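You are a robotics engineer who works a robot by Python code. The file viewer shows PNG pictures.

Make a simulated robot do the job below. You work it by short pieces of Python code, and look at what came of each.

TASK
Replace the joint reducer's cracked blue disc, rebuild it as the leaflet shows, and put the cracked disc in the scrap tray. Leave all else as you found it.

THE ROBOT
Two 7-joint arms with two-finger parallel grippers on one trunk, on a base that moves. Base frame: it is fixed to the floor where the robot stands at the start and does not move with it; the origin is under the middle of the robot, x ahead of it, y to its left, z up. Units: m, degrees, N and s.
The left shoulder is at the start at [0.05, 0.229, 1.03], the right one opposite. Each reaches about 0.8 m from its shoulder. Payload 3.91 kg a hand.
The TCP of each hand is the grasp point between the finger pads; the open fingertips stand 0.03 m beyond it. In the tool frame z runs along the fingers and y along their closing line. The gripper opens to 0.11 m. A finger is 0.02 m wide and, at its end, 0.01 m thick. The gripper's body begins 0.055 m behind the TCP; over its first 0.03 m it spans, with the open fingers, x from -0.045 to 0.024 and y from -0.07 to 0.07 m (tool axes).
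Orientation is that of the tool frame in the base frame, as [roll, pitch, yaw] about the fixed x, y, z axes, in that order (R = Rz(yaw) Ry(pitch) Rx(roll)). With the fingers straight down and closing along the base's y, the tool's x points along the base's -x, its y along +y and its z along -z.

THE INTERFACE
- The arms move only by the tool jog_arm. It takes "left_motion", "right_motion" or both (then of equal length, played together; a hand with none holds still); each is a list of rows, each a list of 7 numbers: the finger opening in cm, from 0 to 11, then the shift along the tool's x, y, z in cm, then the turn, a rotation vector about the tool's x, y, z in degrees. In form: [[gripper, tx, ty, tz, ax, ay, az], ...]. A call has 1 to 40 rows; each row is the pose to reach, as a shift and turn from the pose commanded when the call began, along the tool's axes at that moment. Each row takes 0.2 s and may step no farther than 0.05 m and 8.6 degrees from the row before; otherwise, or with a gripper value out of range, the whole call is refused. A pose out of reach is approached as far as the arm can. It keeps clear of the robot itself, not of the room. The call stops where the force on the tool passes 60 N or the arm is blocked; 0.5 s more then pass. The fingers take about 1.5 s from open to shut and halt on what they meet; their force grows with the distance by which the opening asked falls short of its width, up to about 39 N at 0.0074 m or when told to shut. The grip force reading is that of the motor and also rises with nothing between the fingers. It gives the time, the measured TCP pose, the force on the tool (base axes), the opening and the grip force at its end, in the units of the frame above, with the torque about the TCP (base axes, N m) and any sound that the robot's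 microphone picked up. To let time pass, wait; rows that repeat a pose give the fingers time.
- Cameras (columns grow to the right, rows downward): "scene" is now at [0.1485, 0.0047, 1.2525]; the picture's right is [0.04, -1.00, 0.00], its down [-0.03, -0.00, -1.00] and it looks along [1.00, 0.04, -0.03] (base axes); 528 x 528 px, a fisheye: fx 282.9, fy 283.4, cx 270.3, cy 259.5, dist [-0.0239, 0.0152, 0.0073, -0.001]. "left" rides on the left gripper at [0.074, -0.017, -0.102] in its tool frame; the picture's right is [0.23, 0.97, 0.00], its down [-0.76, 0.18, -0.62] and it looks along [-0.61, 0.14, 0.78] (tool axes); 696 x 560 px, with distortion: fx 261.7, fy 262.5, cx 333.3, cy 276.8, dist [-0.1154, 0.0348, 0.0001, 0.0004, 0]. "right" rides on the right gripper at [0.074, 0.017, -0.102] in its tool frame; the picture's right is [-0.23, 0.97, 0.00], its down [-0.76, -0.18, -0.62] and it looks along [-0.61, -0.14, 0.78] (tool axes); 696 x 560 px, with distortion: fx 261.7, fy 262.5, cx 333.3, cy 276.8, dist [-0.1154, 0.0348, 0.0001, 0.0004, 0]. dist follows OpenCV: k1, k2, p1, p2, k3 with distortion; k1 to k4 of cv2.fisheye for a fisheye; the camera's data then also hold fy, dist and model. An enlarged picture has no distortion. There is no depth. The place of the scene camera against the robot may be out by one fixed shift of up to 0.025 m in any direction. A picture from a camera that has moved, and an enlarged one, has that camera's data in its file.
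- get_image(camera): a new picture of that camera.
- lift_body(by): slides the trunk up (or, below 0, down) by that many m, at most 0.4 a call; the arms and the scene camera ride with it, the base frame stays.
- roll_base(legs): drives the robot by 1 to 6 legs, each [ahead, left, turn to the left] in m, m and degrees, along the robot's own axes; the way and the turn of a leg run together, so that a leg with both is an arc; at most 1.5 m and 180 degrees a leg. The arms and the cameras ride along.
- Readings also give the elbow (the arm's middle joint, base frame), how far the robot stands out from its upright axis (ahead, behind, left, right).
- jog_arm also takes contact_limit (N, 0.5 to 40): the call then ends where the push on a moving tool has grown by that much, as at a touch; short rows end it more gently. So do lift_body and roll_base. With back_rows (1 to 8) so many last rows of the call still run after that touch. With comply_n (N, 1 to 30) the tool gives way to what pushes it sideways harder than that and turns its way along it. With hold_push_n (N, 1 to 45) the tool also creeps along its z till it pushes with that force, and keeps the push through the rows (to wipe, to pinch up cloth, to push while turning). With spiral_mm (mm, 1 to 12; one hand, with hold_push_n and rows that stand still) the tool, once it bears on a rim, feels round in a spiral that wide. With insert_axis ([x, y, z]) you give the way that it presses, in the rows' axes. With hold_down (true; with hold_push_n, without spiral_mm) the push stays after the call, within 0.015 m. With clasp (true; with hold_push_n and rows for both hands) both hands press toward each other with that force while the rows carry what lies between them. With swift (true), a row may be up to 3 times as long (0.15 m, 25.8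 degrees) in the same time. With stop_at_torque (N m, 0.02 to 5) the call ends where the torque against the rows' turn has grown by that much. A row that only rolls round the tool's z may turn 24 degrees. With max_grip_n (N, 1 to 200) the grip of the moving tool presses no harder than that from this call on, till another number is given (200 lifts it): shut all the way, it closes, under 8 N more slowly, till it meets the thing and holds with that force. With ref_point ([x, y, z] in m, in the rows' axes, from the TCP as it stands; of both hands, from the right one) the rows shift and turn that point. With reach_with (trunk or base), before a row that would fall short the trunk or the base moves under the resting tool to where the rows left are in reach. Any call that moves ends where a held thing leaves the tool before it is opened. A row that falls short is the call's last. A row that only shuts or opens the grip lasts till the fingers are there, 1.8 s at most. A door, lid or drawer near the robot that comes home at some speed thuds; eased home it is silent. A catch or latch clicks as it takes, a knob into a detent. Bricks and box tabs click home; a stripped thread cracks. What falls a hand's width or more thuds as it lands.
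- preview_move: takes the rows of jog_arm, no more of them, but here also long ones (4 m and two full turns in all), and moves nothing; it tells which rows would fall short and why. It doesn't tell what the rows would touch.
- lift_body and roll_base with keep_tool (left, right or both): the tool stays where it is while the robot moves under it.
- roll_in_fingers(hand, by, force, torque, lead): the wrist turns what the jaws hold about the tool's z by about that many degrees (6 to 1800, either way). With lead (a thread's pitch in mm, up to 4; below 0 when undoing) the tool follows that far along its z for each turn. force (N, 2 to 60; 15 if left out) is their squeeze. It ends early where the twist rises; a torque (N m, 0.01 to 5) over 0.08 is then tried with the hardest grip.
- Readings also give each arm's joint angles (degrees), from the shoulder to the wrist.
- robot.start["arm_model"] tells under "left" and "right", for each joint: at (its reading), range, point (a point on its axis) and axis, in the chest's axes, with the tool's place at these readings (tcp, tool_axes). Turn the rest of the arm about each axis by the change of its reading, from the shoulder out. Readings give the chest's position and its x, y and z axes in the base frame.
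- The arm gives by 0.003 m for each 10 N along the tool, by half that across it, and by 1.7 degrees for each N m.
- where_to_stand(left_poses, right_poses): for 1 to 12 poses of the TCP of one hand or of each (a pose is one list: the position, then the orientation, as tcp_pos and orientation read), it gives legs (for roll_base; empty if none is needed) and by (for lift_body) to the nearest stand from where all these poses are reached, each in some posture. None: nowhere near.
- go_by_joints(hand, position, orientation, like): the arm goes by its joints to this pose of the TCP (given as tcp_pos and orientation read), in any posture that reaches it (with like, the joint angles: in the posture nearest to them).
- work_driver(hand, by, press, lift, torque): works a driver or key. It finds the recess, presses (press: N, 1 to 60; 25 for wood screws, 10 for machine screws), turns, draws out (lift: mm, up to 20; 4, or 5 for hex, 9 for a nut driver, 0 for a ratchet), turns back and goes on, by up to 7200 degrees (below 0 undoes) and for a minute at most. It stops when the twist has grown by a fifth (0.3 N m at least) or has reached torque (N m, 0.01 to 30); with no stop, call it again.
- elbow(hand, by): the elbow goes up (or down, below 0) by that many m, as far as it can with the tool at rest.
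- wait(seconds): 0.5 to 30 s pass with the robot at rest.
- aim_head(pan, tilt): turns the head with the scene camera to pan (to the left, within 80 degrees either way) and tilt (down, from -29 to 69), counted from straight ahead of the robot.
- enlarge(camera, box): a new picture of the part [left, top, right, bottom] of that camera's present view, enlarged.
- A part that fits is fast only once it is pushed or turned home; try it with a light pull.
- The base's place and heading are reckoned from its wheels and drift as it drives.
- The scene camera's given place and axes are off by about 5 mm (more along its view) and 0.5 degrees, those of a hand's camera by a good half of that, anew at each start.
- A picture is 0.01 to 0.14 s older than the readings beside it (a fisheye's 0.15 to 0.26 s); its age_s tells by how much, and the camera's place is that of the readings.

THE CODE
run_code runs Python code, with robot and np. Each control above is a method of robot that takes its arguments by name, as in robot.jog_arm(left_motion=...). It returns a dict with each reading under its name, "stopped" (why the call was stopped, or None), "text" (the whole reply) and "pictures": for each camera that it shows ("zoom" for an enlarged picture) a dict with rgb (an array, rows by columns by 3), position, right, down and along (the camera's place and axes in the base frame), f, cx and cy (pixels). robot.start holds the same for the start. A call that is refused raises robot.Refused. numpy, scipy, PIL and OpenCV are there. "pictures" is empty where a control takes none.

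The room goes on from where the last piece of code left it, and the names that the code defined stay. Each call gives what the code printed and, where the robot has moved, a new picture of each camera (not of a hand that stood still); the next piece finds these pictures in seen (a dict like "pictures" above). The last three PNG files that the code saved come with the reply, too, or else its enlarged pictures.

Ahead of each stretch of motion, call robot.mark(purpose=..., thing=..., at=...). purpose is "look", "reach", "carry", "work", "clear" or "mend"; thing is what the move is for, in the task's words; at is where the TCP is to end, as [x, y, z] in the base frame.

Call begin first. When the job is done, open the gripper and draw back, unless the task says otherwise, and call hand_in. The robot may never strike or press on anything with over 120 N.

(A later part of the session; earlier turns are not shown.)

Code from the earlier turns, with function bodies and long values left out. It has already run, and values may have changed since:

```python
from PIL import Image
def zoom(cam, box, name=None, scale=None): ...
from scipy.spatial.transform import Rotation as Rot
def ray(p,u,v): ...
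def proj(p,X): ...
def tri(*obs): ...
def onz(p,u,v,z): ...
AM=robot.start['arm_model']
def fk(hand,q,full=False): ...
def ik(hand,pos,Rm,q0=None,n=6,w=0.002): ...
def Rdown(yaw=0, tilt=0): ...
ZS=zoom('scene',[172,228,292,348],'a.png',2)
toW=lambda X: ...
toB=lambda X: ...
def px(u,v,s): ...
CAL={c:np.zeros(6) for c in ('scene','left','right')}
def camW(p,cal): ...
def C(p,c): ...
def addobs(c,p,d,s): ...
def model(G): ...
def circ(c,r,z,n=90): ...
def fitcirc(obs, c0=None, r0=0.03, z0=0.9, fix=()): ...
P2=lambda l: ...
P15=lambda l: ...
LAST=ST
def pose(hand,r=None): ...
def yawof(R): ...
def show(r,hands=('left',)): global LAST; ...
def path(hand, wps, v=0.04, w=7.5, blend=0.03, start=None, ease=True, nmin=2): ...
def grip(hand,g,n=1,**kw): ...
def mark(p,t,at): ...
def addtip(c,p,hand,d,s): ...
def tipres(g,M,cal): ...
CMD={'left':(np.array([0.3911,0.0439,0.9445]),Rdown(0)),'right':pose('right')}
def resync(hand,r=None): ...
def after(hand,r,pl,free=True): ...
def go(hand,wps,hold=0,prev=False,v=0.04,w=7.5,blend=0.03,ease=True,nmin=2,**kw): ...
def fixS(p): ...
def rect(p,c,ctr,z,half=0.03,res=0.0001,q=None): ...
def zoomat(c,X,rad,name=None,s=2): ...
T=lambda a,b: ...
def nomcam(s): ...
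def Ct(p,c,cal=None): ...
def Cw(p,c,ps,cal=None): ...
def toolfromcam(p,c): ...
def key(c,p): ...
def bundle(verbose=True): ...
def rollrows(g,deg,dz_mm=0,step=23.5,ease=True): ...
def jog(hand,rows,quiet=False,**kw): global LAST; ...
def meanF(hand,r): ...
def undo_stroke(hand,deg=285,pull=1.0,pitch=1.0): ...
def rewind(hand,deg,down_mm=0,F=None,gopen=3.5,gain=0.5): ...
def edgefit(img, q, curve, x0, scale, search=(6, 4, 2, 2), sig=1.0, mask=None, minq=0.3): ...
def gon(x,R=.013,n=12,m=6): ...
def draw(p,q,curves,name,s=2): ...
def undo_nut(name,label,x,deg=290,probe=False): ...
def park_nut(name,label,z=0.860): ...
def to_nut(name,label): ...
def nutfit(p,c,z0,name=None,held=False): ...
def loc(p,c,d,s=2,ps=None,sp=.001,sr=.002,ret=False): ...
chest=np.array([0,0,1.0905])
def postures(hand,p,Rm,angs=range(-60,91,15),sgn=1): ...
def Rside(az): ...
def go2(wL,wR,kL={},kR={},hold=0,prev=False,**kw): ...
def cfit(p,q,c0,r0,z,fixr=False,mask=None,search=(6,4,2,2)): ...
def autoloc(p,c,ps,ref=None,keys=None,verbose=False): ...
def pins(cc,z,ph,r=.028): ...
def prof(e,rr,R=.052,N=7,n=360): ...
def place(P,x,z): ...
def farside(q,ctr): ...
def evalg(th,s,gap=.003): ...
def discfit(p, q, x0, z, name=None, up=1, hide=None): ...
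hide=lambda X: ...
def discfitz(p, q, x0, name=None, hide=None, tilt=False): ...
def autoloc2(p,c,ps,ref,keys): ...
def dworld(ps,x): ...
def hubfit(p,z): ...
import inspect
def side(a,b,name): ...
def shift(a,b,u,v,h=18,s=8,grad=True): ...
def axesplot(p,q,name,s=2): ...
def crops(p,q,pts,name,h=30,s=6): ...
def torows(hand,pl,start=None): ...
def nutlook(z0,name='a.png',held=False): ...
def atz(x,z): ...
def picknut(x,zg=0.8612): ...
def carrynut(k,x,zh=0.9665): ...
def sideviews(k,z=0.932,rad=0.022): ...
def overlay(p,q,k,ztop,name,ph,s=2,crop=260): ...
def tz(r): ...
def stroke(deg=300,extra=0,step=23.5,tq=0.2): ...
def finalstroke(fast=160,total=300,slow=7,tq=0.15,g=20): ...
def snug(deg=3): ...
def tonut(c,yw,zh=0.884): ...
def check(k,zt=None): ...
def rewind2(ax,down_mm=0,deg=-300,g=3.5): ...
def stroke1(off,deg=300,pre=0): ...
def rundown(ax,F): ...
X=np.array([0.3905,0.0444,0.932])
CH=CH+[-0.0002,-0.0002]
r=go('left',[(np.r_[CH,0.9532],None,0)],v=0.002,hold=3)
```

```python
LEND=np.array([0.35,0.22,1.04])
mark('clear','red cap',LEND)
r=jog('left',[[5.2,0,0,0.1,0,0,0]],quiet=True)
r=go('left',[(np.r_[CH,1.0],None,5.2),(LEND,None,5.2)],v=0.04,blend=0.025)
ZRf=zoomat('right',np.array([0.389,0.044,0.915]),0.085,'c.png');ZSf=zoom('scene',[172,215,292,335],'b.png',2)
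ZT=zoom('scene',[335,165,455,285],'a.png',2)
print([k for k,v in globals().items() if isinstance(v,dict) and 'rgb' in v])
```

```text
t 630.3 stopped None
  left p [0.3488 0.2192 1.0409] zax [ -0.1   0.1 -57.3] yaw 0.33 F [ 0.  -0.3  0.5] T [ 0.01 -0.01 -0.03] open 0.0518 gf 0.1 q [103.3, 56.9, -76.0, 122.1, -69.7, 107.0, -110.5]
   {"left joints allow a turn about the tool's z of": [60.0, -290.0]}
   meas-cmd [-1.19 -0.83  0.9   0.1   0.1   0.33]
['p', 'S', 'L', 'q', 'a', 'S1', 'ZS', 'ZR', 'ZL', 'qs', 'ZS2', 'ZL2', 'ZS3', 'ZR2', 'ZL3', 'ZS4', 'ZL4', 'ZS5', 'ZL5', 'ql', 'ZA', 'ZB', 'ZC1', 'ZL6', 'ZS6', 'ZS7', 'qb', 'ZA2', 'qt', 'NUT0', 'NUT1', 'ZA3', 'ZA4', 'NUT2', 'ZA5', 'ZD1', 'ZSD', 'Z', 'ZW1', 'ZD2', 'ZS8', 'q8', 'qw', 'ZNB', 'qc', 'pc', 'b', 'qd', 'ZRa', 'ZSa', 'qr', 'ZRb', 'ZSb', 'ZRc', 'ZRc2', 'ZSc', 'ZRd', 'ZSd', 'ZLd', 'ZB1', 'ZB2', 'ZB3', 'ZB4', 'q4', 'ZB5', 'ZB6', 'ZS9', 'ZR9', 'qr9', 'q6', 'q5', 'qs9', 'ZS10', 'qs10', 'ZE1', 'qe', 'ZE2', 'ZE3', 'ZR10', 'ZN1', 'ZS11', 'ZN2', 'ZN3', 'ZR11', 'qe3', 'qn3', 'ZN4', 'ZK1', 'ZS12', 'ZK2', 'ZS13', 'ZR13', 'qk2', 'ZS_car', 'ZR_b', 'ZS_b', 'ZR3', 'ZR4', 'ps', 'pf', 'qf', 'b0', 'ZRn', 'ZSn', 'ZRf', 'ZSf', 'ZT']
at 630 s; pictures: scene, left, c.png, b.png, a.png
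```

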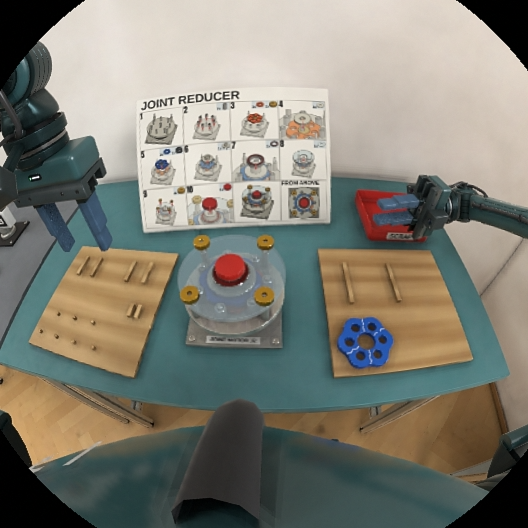

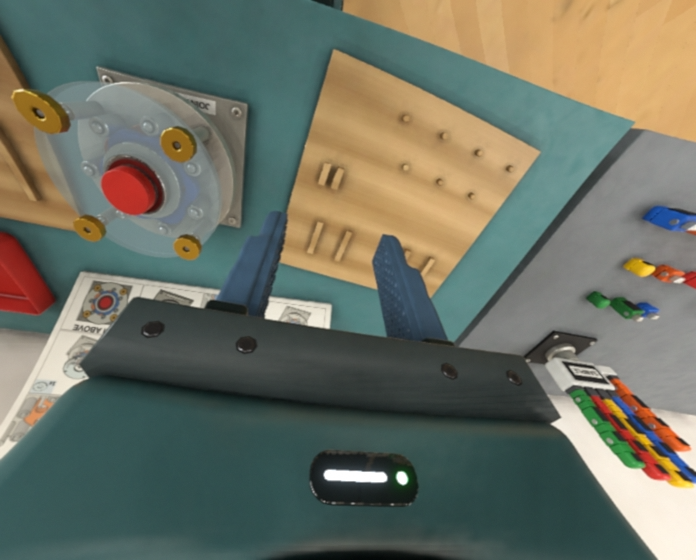

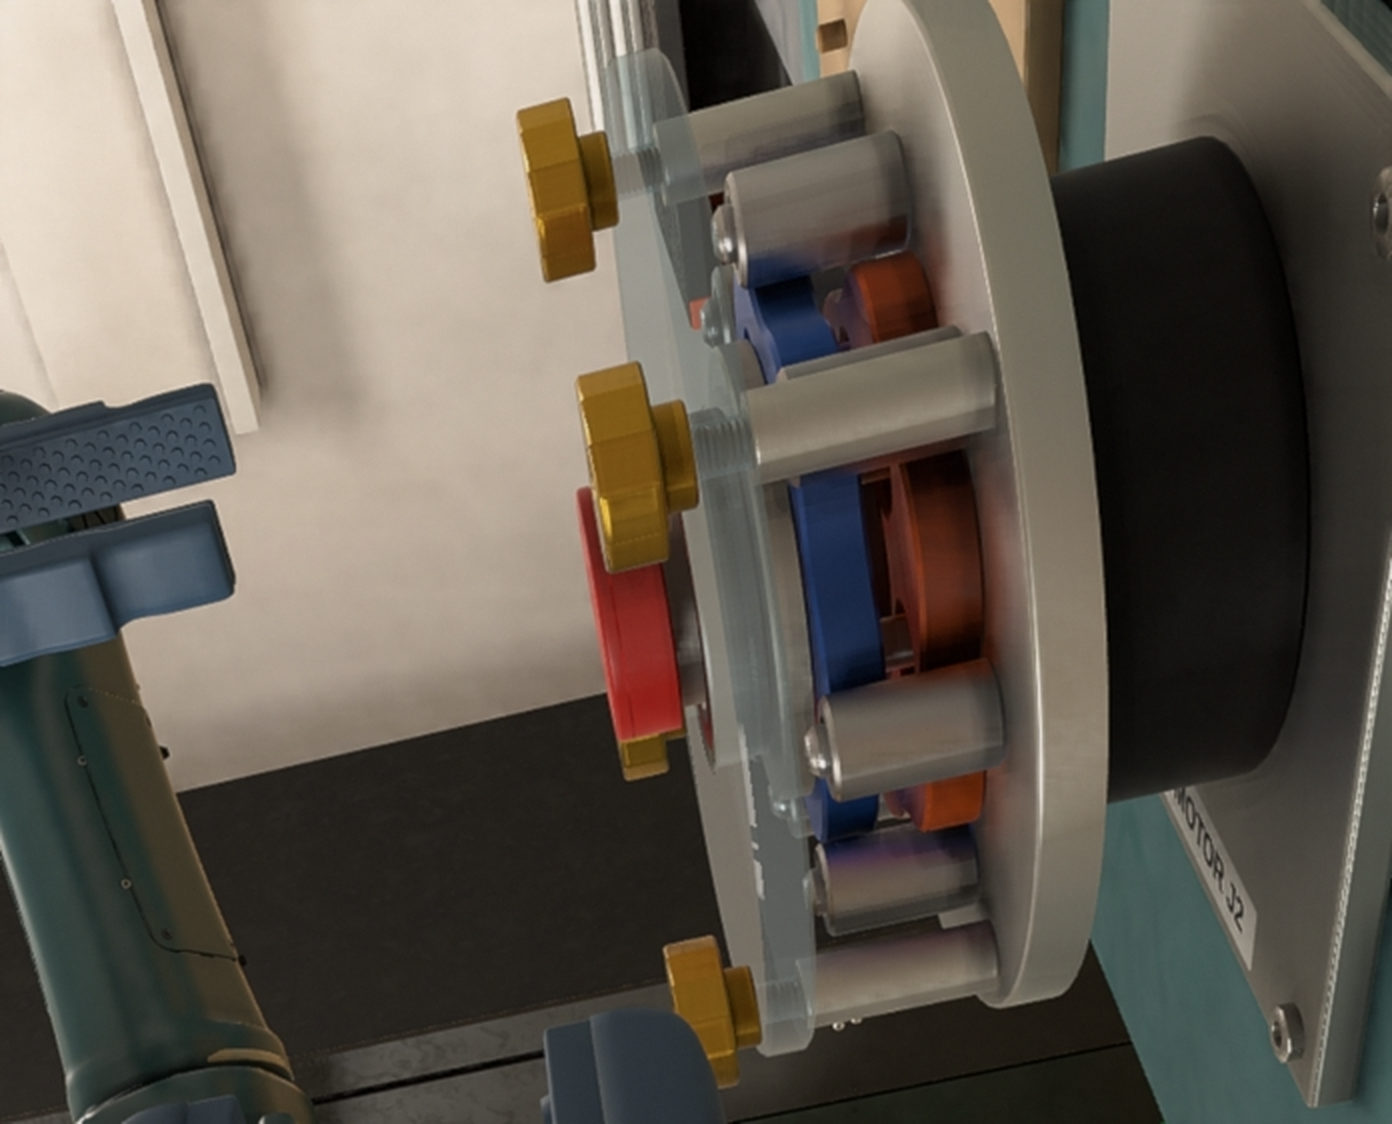

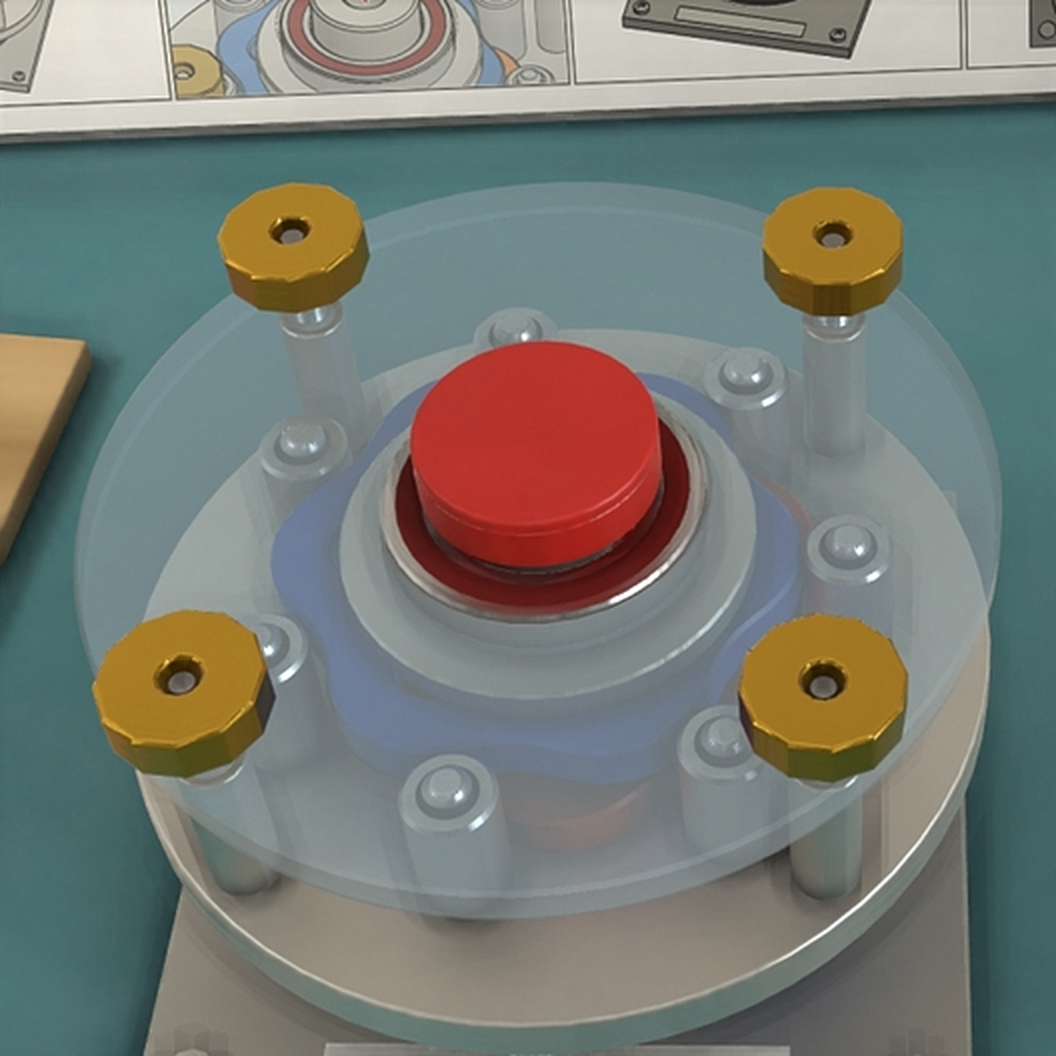

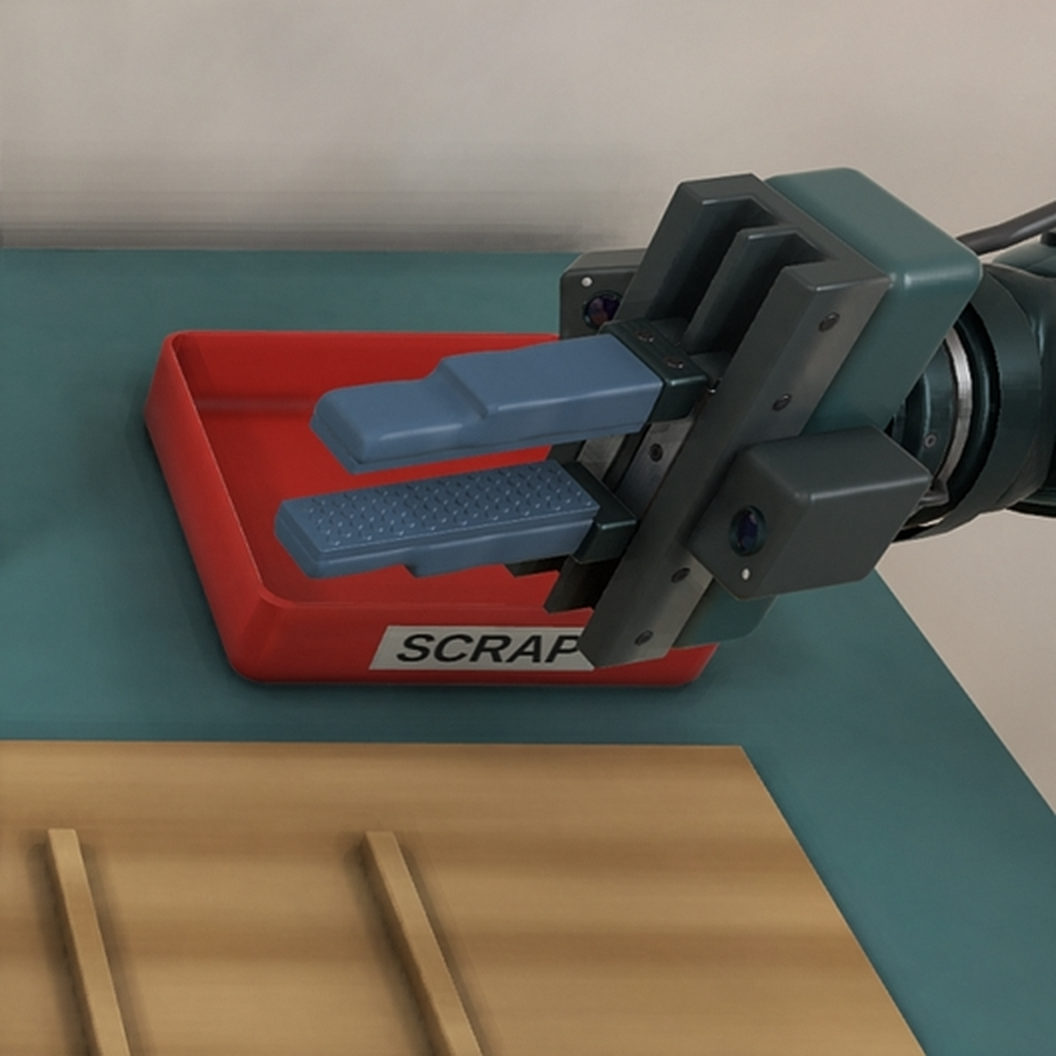

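```python
qT=camW(fixS(ZT),CAL['scene'])
for n,uv in dict(bFL=(146,412),bNL=(240,682),bNR=(695,687)).items(): print(n,onz(qT,uv[0]/2,uv[1]/2,0.82).round(4))
for z in (0.845,0.85,0.855,0.86):
    print(z,[onz(qT,u/2,v/2,z)[:2].round(4) for u,v in [(166,332),(266,606)]])
ZDc=zoom('scene',[322,298,410,386],'a.png',2);qD=camW(fixS(ZDc),CAL['scene'])
Image.fromarray(rect(fixS(ZDc),'scene',(0.315,-0.161),0.837,0.07,0.0002,qD)).save('b.png')
print(ZS['rgb'].shape,ZS['f'],ZS['cx'],ZS['cy'])
A=rect(ZS,'scene',(0.389,0.044),0.929,0.085,0.0003,camW(fixS(ZS),CAL['scene']));B=rect(ZSf,'scene',(0.389,0.044),0.929,0.085,0.0003,camW(fixS(ZSf),CAL['scene']))
Image.fromarray(np.hstack([A,B])).save('c.png')
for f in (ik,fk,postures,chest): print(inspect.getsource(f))
```

```text
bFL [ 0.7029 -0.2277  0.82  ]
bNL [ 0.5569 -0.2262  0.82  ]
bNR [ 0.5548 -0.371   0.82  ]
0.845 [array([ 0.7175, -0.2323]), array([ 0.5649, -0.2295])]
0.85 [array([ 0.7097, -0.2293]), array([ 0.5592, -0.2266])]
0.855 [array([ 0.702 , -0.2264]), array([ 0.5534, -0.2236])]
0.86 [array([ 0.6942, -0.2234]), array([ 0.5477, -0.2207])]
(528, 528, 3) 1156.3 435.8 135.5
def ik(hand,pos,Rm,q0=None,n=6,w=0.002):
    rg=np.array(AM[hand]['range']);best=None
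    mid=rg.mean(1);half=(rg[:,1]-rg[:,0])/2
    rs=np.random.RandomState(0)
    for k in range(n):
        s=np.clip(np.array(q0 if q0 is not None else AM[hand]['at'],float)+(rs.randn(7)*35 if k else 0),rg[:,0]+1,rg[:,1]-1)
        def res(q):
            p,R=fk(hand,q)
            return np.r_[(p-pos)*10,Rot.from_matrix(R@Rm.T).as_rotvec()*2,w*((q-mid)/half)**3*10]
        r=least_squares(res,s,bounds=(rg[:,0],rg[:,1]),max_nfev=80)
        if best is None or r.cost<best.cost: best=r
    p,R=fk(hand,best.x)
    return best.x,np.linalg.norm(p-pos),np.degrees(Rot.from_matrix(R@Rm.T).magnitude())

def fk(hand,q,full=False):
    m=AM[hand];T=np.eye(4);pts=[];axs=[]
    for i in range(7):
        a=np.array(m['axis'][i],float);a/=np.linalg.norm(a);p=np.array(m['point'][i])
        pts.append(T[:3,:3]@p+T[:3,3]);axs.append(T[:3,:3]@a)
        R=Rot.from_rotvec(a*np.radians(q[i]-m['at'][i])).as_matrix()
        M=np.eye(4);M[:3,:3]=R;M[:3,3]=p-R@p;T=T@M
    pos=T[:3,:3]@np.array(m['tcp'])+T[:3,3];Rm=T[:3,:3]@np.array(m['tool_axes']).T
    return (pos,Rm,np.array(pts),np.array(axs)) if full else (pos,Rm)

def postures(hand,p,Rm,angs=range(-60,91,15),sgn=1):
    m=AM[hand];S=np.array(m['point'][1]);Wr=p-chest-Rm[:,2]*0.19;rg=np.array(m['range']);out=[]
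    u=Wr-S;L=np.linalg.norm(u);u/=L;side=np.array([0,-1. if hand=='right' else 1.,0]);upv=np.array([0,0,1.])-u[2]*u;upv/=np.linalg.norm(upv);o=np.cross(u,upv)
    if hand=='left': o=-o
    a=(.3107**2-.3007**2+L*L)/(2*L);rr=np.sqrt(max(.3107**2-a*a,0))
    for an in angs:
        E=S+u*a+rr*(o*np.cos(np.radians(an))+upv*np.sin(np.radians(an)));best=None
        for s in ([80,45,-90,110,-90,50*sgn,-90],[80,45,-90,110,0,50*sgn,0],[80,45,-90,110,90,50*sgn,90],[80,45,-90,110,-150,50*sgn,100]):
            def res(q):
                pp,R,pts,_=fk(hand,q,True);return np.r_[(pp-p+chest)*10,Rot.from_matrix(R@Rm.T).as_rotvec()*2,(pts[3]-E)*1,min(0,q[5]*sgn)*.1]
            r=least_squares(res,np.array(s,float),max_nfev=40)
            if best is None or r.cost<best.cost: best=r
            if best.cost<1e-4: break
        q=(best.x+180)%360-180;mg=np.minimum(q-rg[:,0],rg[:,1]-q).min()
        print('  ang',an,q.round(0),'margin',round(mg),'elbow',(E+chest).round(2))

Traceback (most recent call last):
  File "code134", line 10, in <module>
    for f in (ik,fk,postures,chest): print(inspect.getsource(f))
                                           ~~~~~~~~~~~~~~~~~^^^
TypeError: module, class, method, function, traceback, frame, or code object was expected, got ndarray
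at 630 s; pictures: a.png, b.png, c.png
```

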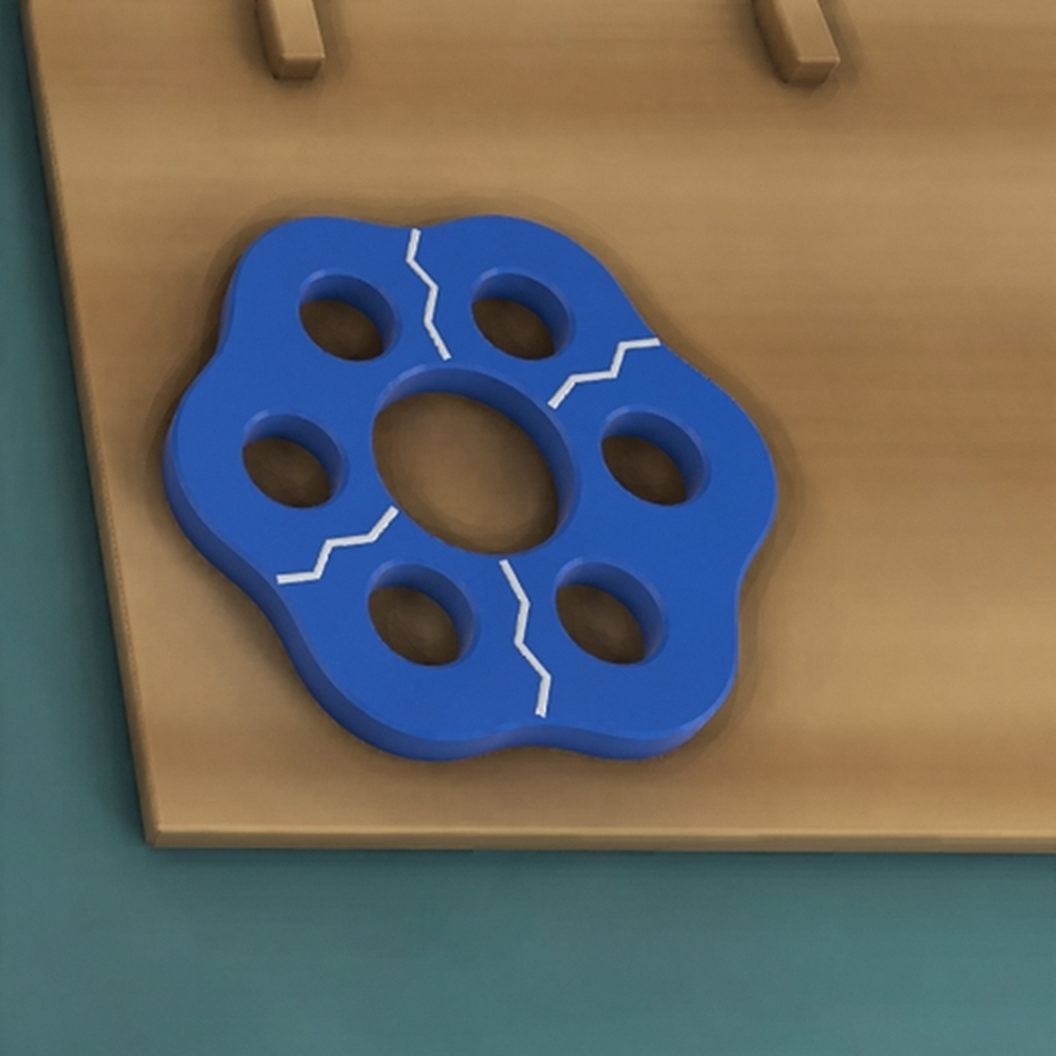

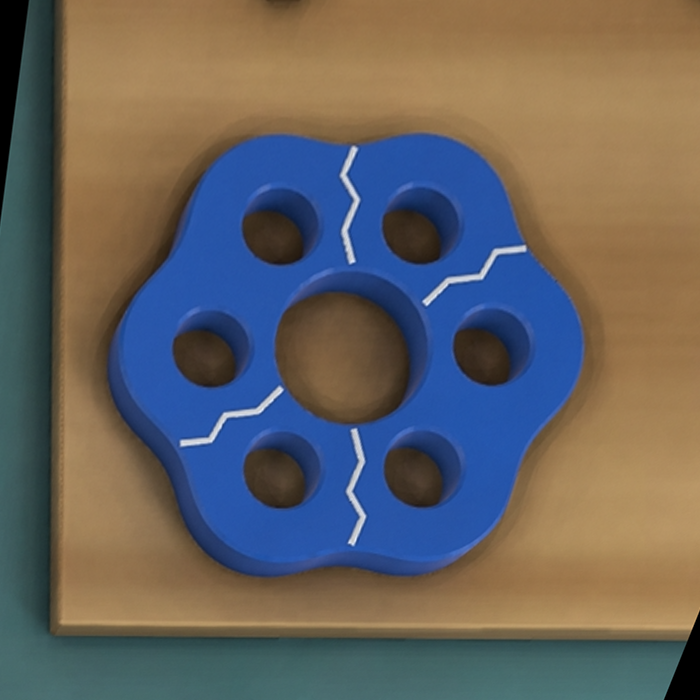

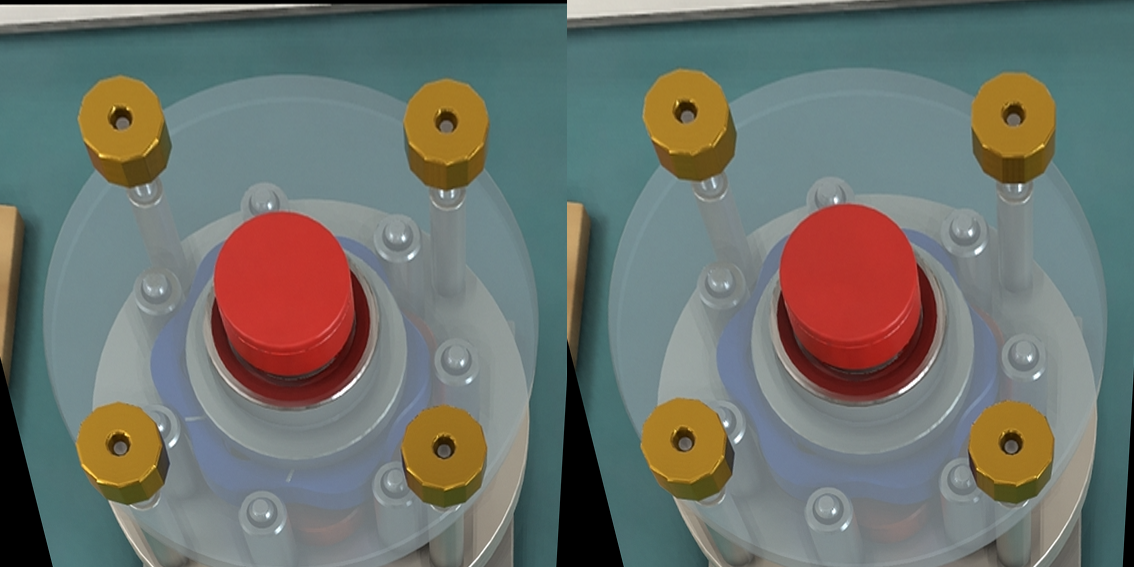

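```python
DC=np.array([0.3158,-0.1612]);TC=np.array([0.630,-0.299]);YD=211
W1=[(np.array([0.41,-0.205,0.965]),Rot.from_rotvec(Rot.from_matrix(Rdown(YD)@Rside(103).T).as_rotvec()*0.5).as_matrix()@Rside(103),10.0),(np.r_[DC+[0.008,-0.004],0.935],Rdown(YD),10.0),(np.r_[DC,0.892],Rdown(YD),10.0)]
go('right',W1,v=0.03,w=7.5,prev=True)
go('right',W1+[(np.r_[DC,0.859],None,10.0),(np.r_[DC,0.93],None,0),(np.r_[TC,0.93],Rdown(222),0),(np.r_[TC,0.856],Rdown(222),0)],v=0.05,w=8.5,prev=True,ease=False)
q0=LAST['right_joint angles']
for pos,Rm in [(W1[0][0],W1[0][1]),(W1[2][0],W1[2][1]),(np.r_[TC,0.92],Rdown(222)),(np.r_[TC,0.856],Rdown(222))]:
    q0,e,ea=ik('right',pos-chest,Rm,q0,n=1);print(q0.round(0),round(e,4),round(ea,2),(fk('right',q0,True)[2][3]+chest).round(2))
print(AM['right']['range'])
```

```text
16 every row is in reach
22 every row is in reach
[ 85.  64. -82. 102. -49.  79.  11.] 0.0 0.0 [ 0.2  -0.5   1.08]
[  99.   50. -101.  134.  -89.   83.   52.] 0.0 0.0 [ 0.26 -0.45  1.12]
[ 95.  27. -99.  42. -82.  89. -28.] 0.0 0.0 [ 0.33 -0.35  1.11]
[ 87.  27. -95.  41. -87.  84. -28.] 0.0 0.0 [ 0.34 -0.35  1.08]
[[-66.0, 170.0], [-23.0, 147.0], [-147.0, 147.0], [2.0, 144.0], [-164.0, 164.0], [-115.0, 115.0], [-172.0, 172.0]]
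at 630 s; pictures: scene
```

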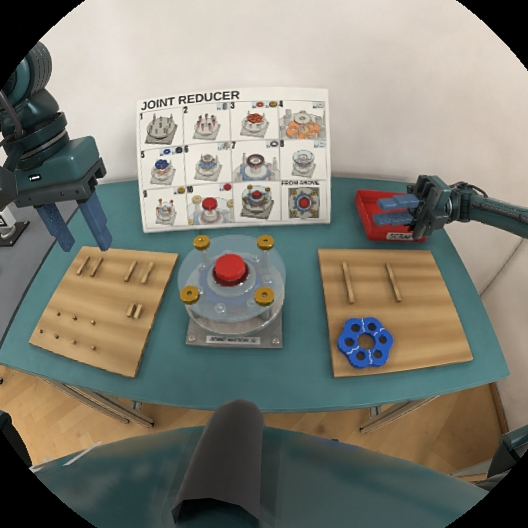

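```python
mark('reach','cracked blue disc',np.r_[DC,0.859])
r=go('right',W1,v=0.03,w=7.5,blend=0.025,hold=1,max_grip_n=25)
p=zoom('right',[210,80,490,330],'a.png',2);qt=Ct(p,'right')
zt=0.892-0.837
for z in (zt-0.002,zt,zt+0.002): print(z,cfit(p,qt,(0,0),0.0157,z,search=(14,8,4,2)))
Image.fromarray(rect(p,'right',(0,0),zt,0.07,0.0002,qt)).save('b.png')
ZT=zoom('scene',[335,165,455,285],'c.png',2)
```

```text
t 633.9 stopped None
  right p [ 0.3157 -0.1603  0.8927] zax [  0.19  -0.12 -57.3 ] yaw -149.07 F [0.  0.  0.4] T [-0.02  0.04  0.02] open 0.1004 gf 0.2 q [122.3, 42.8, -126.6, 134.0, -81.7, 65.0, 51.0]
   {"right joints allow a turn about the tool's z of": [120.0, -220.0]}
   meas-cmd [-0.13  0.85  0.7  -0.12 -0.19 -0.07]
0.05300000000000005 (array([-0.0008, -0.0015,  0.0154]), 0.36, 107)
0.05500000000000005 (array([-0.0018, -0.0018,  0.0156]), 0.34, 107)
0.05700000000000005 (array([-0.0028, -0.0019,  0.0158]), 0.44, 112)
at 634 s; pictures: scene, right, a.png, b.png, c.png
```

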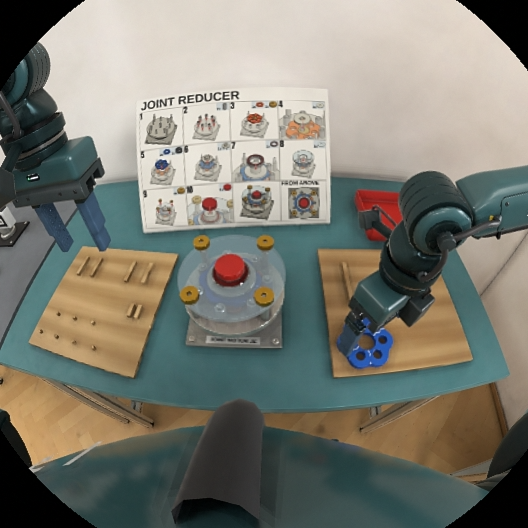

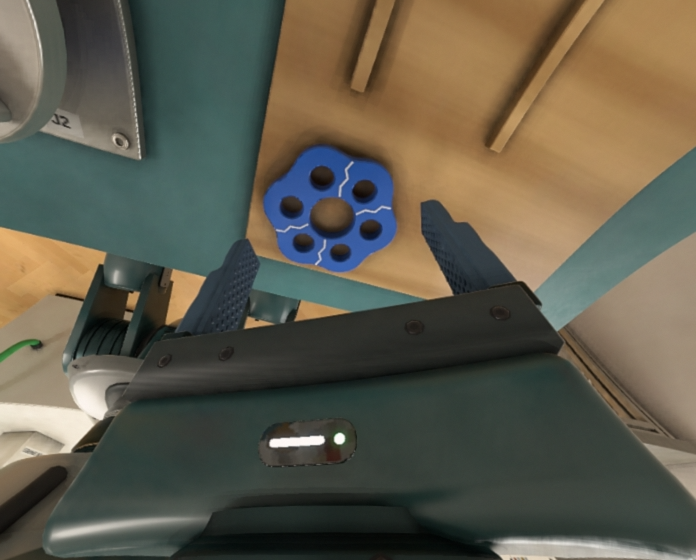

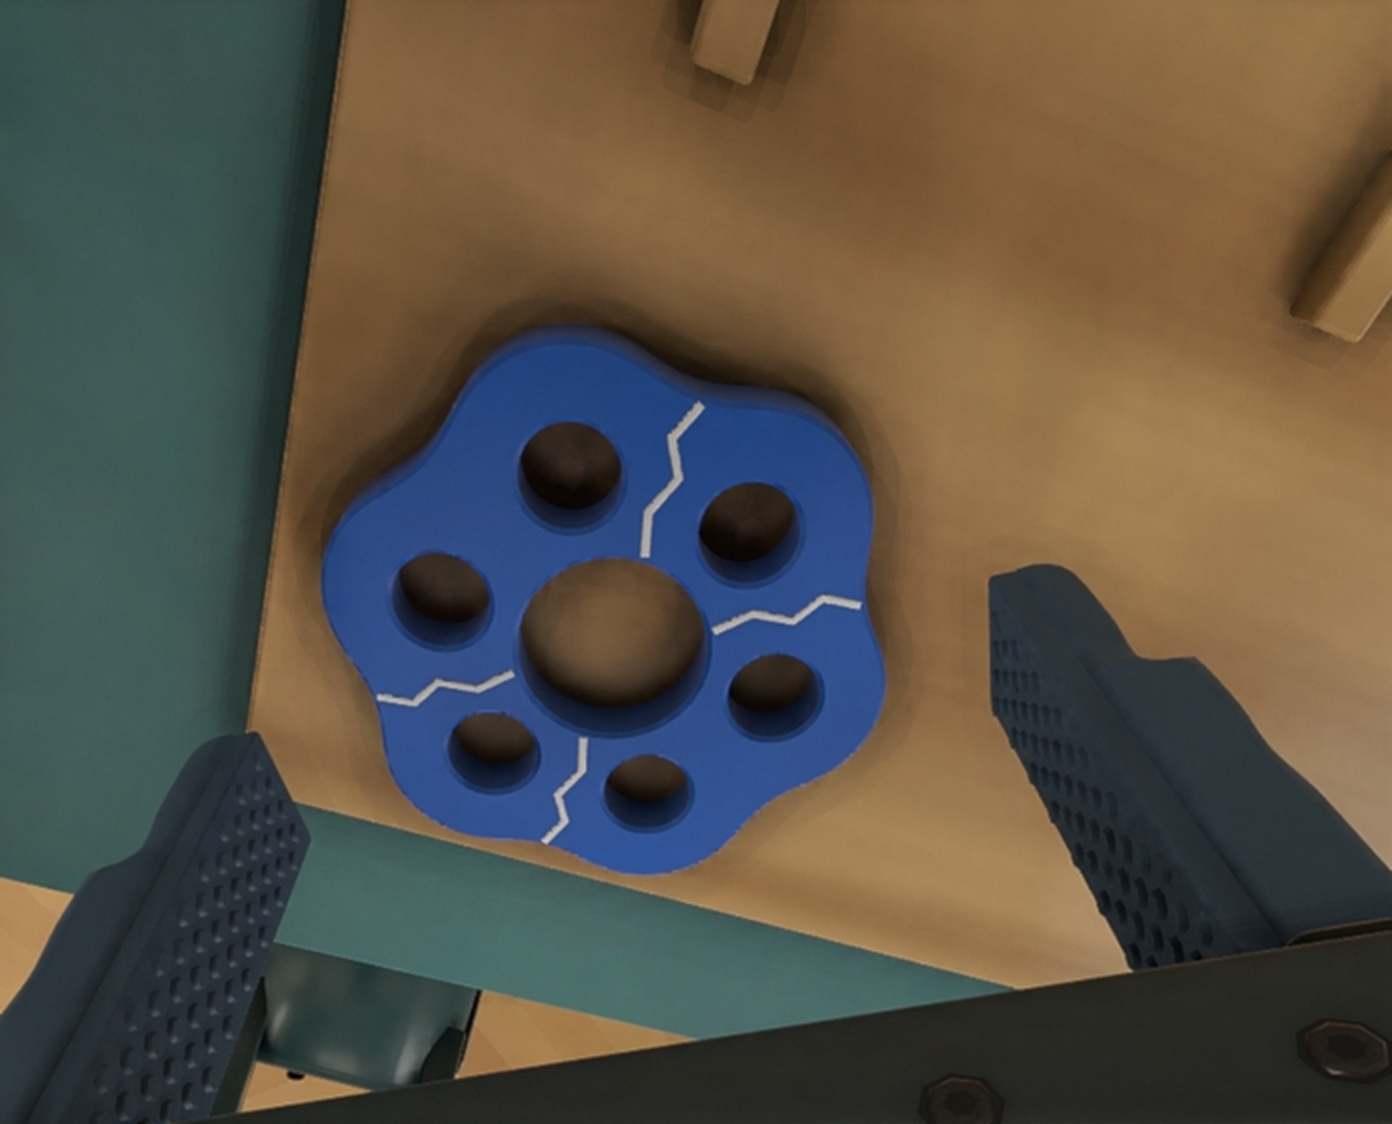

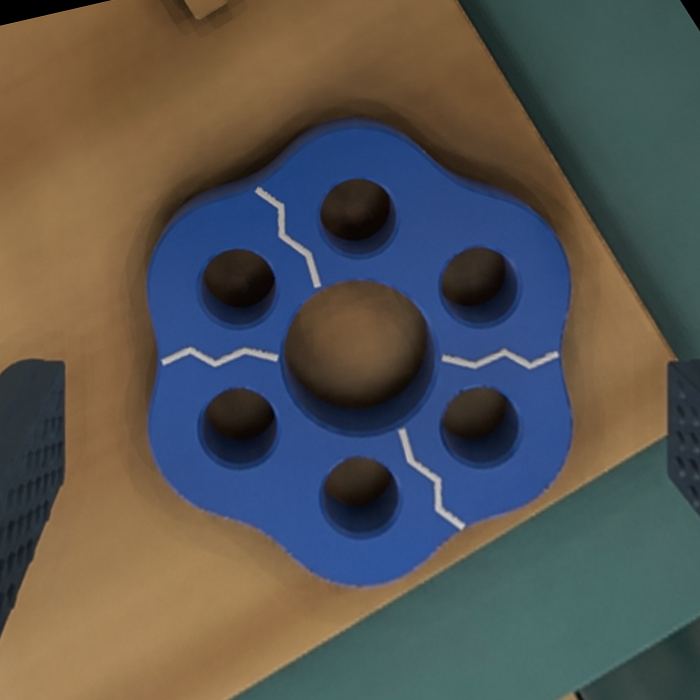

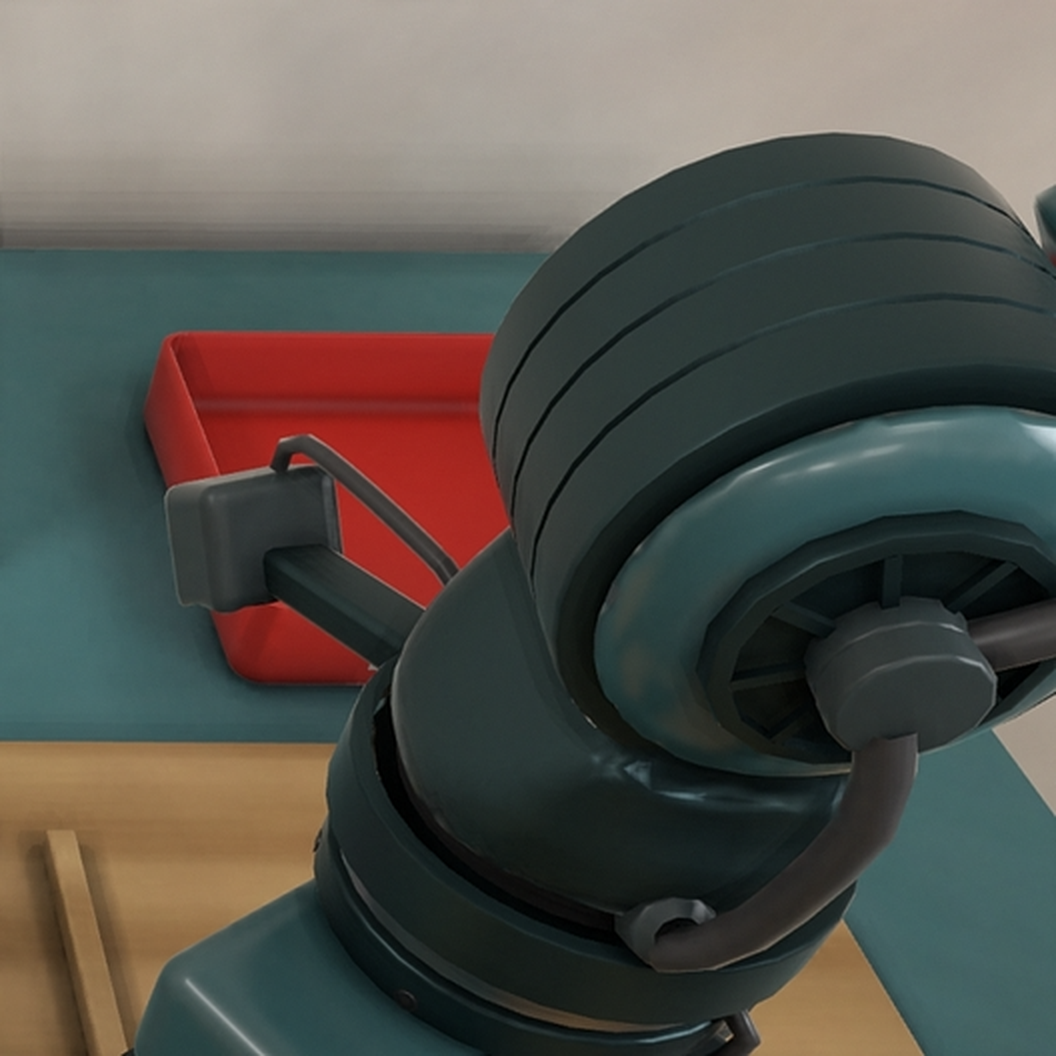

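```python
p0,R0=CMD['right'];DC2=(p0+R0@np.array([-0.0016,-0.0018,0]))[:2]
r=go('right',[(np.r_[DC2,0.875],None,9.8),(np.r_[DC2,0.8582],None,9.8)],v=0.01,blend=0.004)
r=jog('right',[[0,0,0,0,0,0,0]]*2,max_grip_n=25)
p=zoom('right',[210,90,490,340],'a.png',1)
```

```text
t 635.5 stopped None
  right p [ 0.314  -0.1605  0.8584] zax [  0.19  -0.12 -57.3 ] yaw -149.07 F [-0.4 -0.2 -0.3] T [-0.01  0.01  0.04] open 0.0977 gf 0.1 q [114.8, 42.7, -126.4, 133.8, -89.7, 64.3, 54.4]
   {"right joints allow a turn about the tool's z of": [120.0, -220.0]}
   meas-cmd [ 0.47 -0.06  0.2  -0.12 -0.19 -0.07]
t 636.7 stopped None
  right p [ 0.314  -0.1604  0.8584] zax [  0.19  -0.12 -57.3 ] yaw -149.07 F [ 0.5 -0.6  0.2] T [-0.01  0.01 -0.01] open 0.0837 gf 23.7 q [114.8, 42.7, -126.4, 133.8, -89.7, 64.2, 54.4]
   {'left_mean force': [-0.04, -0.02, -0.26], 'right_mean force': [-0.05, -0.15, 0.13], "right joints allow a turn about the tool's z of": [120.0, -220.0]}
   meas-cmd [ 0.49  0.03  0.2  -0.12 -0.19 -0.07]
at 637 s; pictures: scene, right, a.png
```

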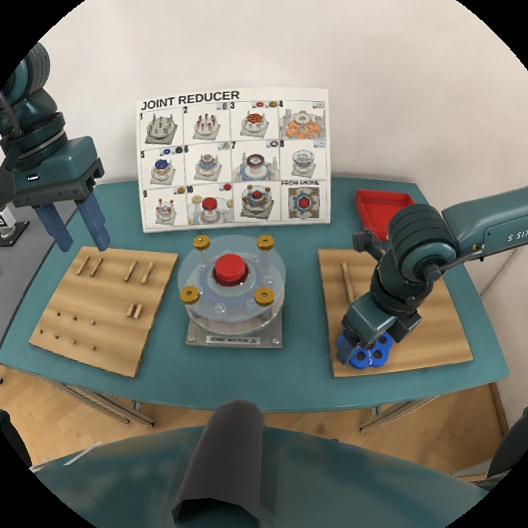

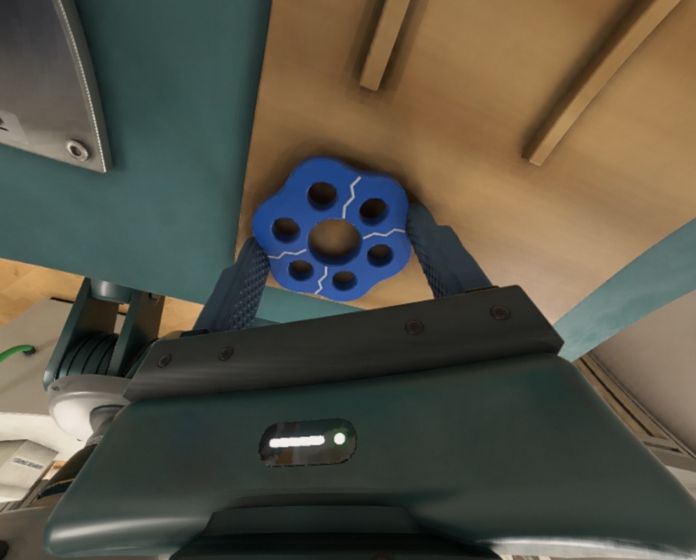

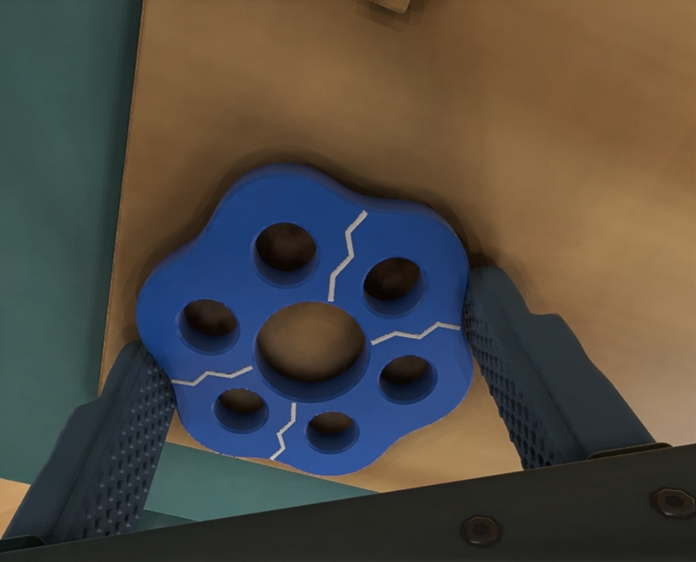

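```python
mark('carry','cracked blue disc',np.r_[TC,0.855])
r=go('right',[(np.r_[DC2,0.895],None,0),(np.r_[0.45,-0.235,0.935],Rdown(216),0),(np.r_[TC,0.93],Rdown(224),0),(np.r_[TC,0.90],Rdown(224),0)],v=0.035,blend=0.025,hold=1)
pf=robot.get_image(camera='right')['pictures']['right'];qf=Cw(pf,'right',CMD['right'])
Image.fromarray(rect(pf,'right',TC,0.855,0.11,0.0003,qf)).save('b.png')
Image.fromarray(rect(pf,'right',TC,0.823,0.11,0.0003,qf)).save('a.png')
ZT=zoom('scene',[335,150,455,270],'c.png',2)
```

```text
t 640.0 stopped None
  right p [ 0.63   -0.2997  0.8999] zax [  0.14  -0.14 -57.3 ] yaw -136.17 F [ 0.1  0.4 -0.8] T [0.02 0.   0.03] open 0.0836 gf 23.1 q [98.9, 25.4, -115.9, 41.1, -68.0, 81.9, -31.5]
   {"right joints allow a turn about the tool's z of": [210.0, -140.0]}
   meas-cmd [ 0.03 -0.67 -0.1  -0.14 -0.14 -0.17]
at 640 s; pictures: scene, right, b.png, a.png, c.png
```

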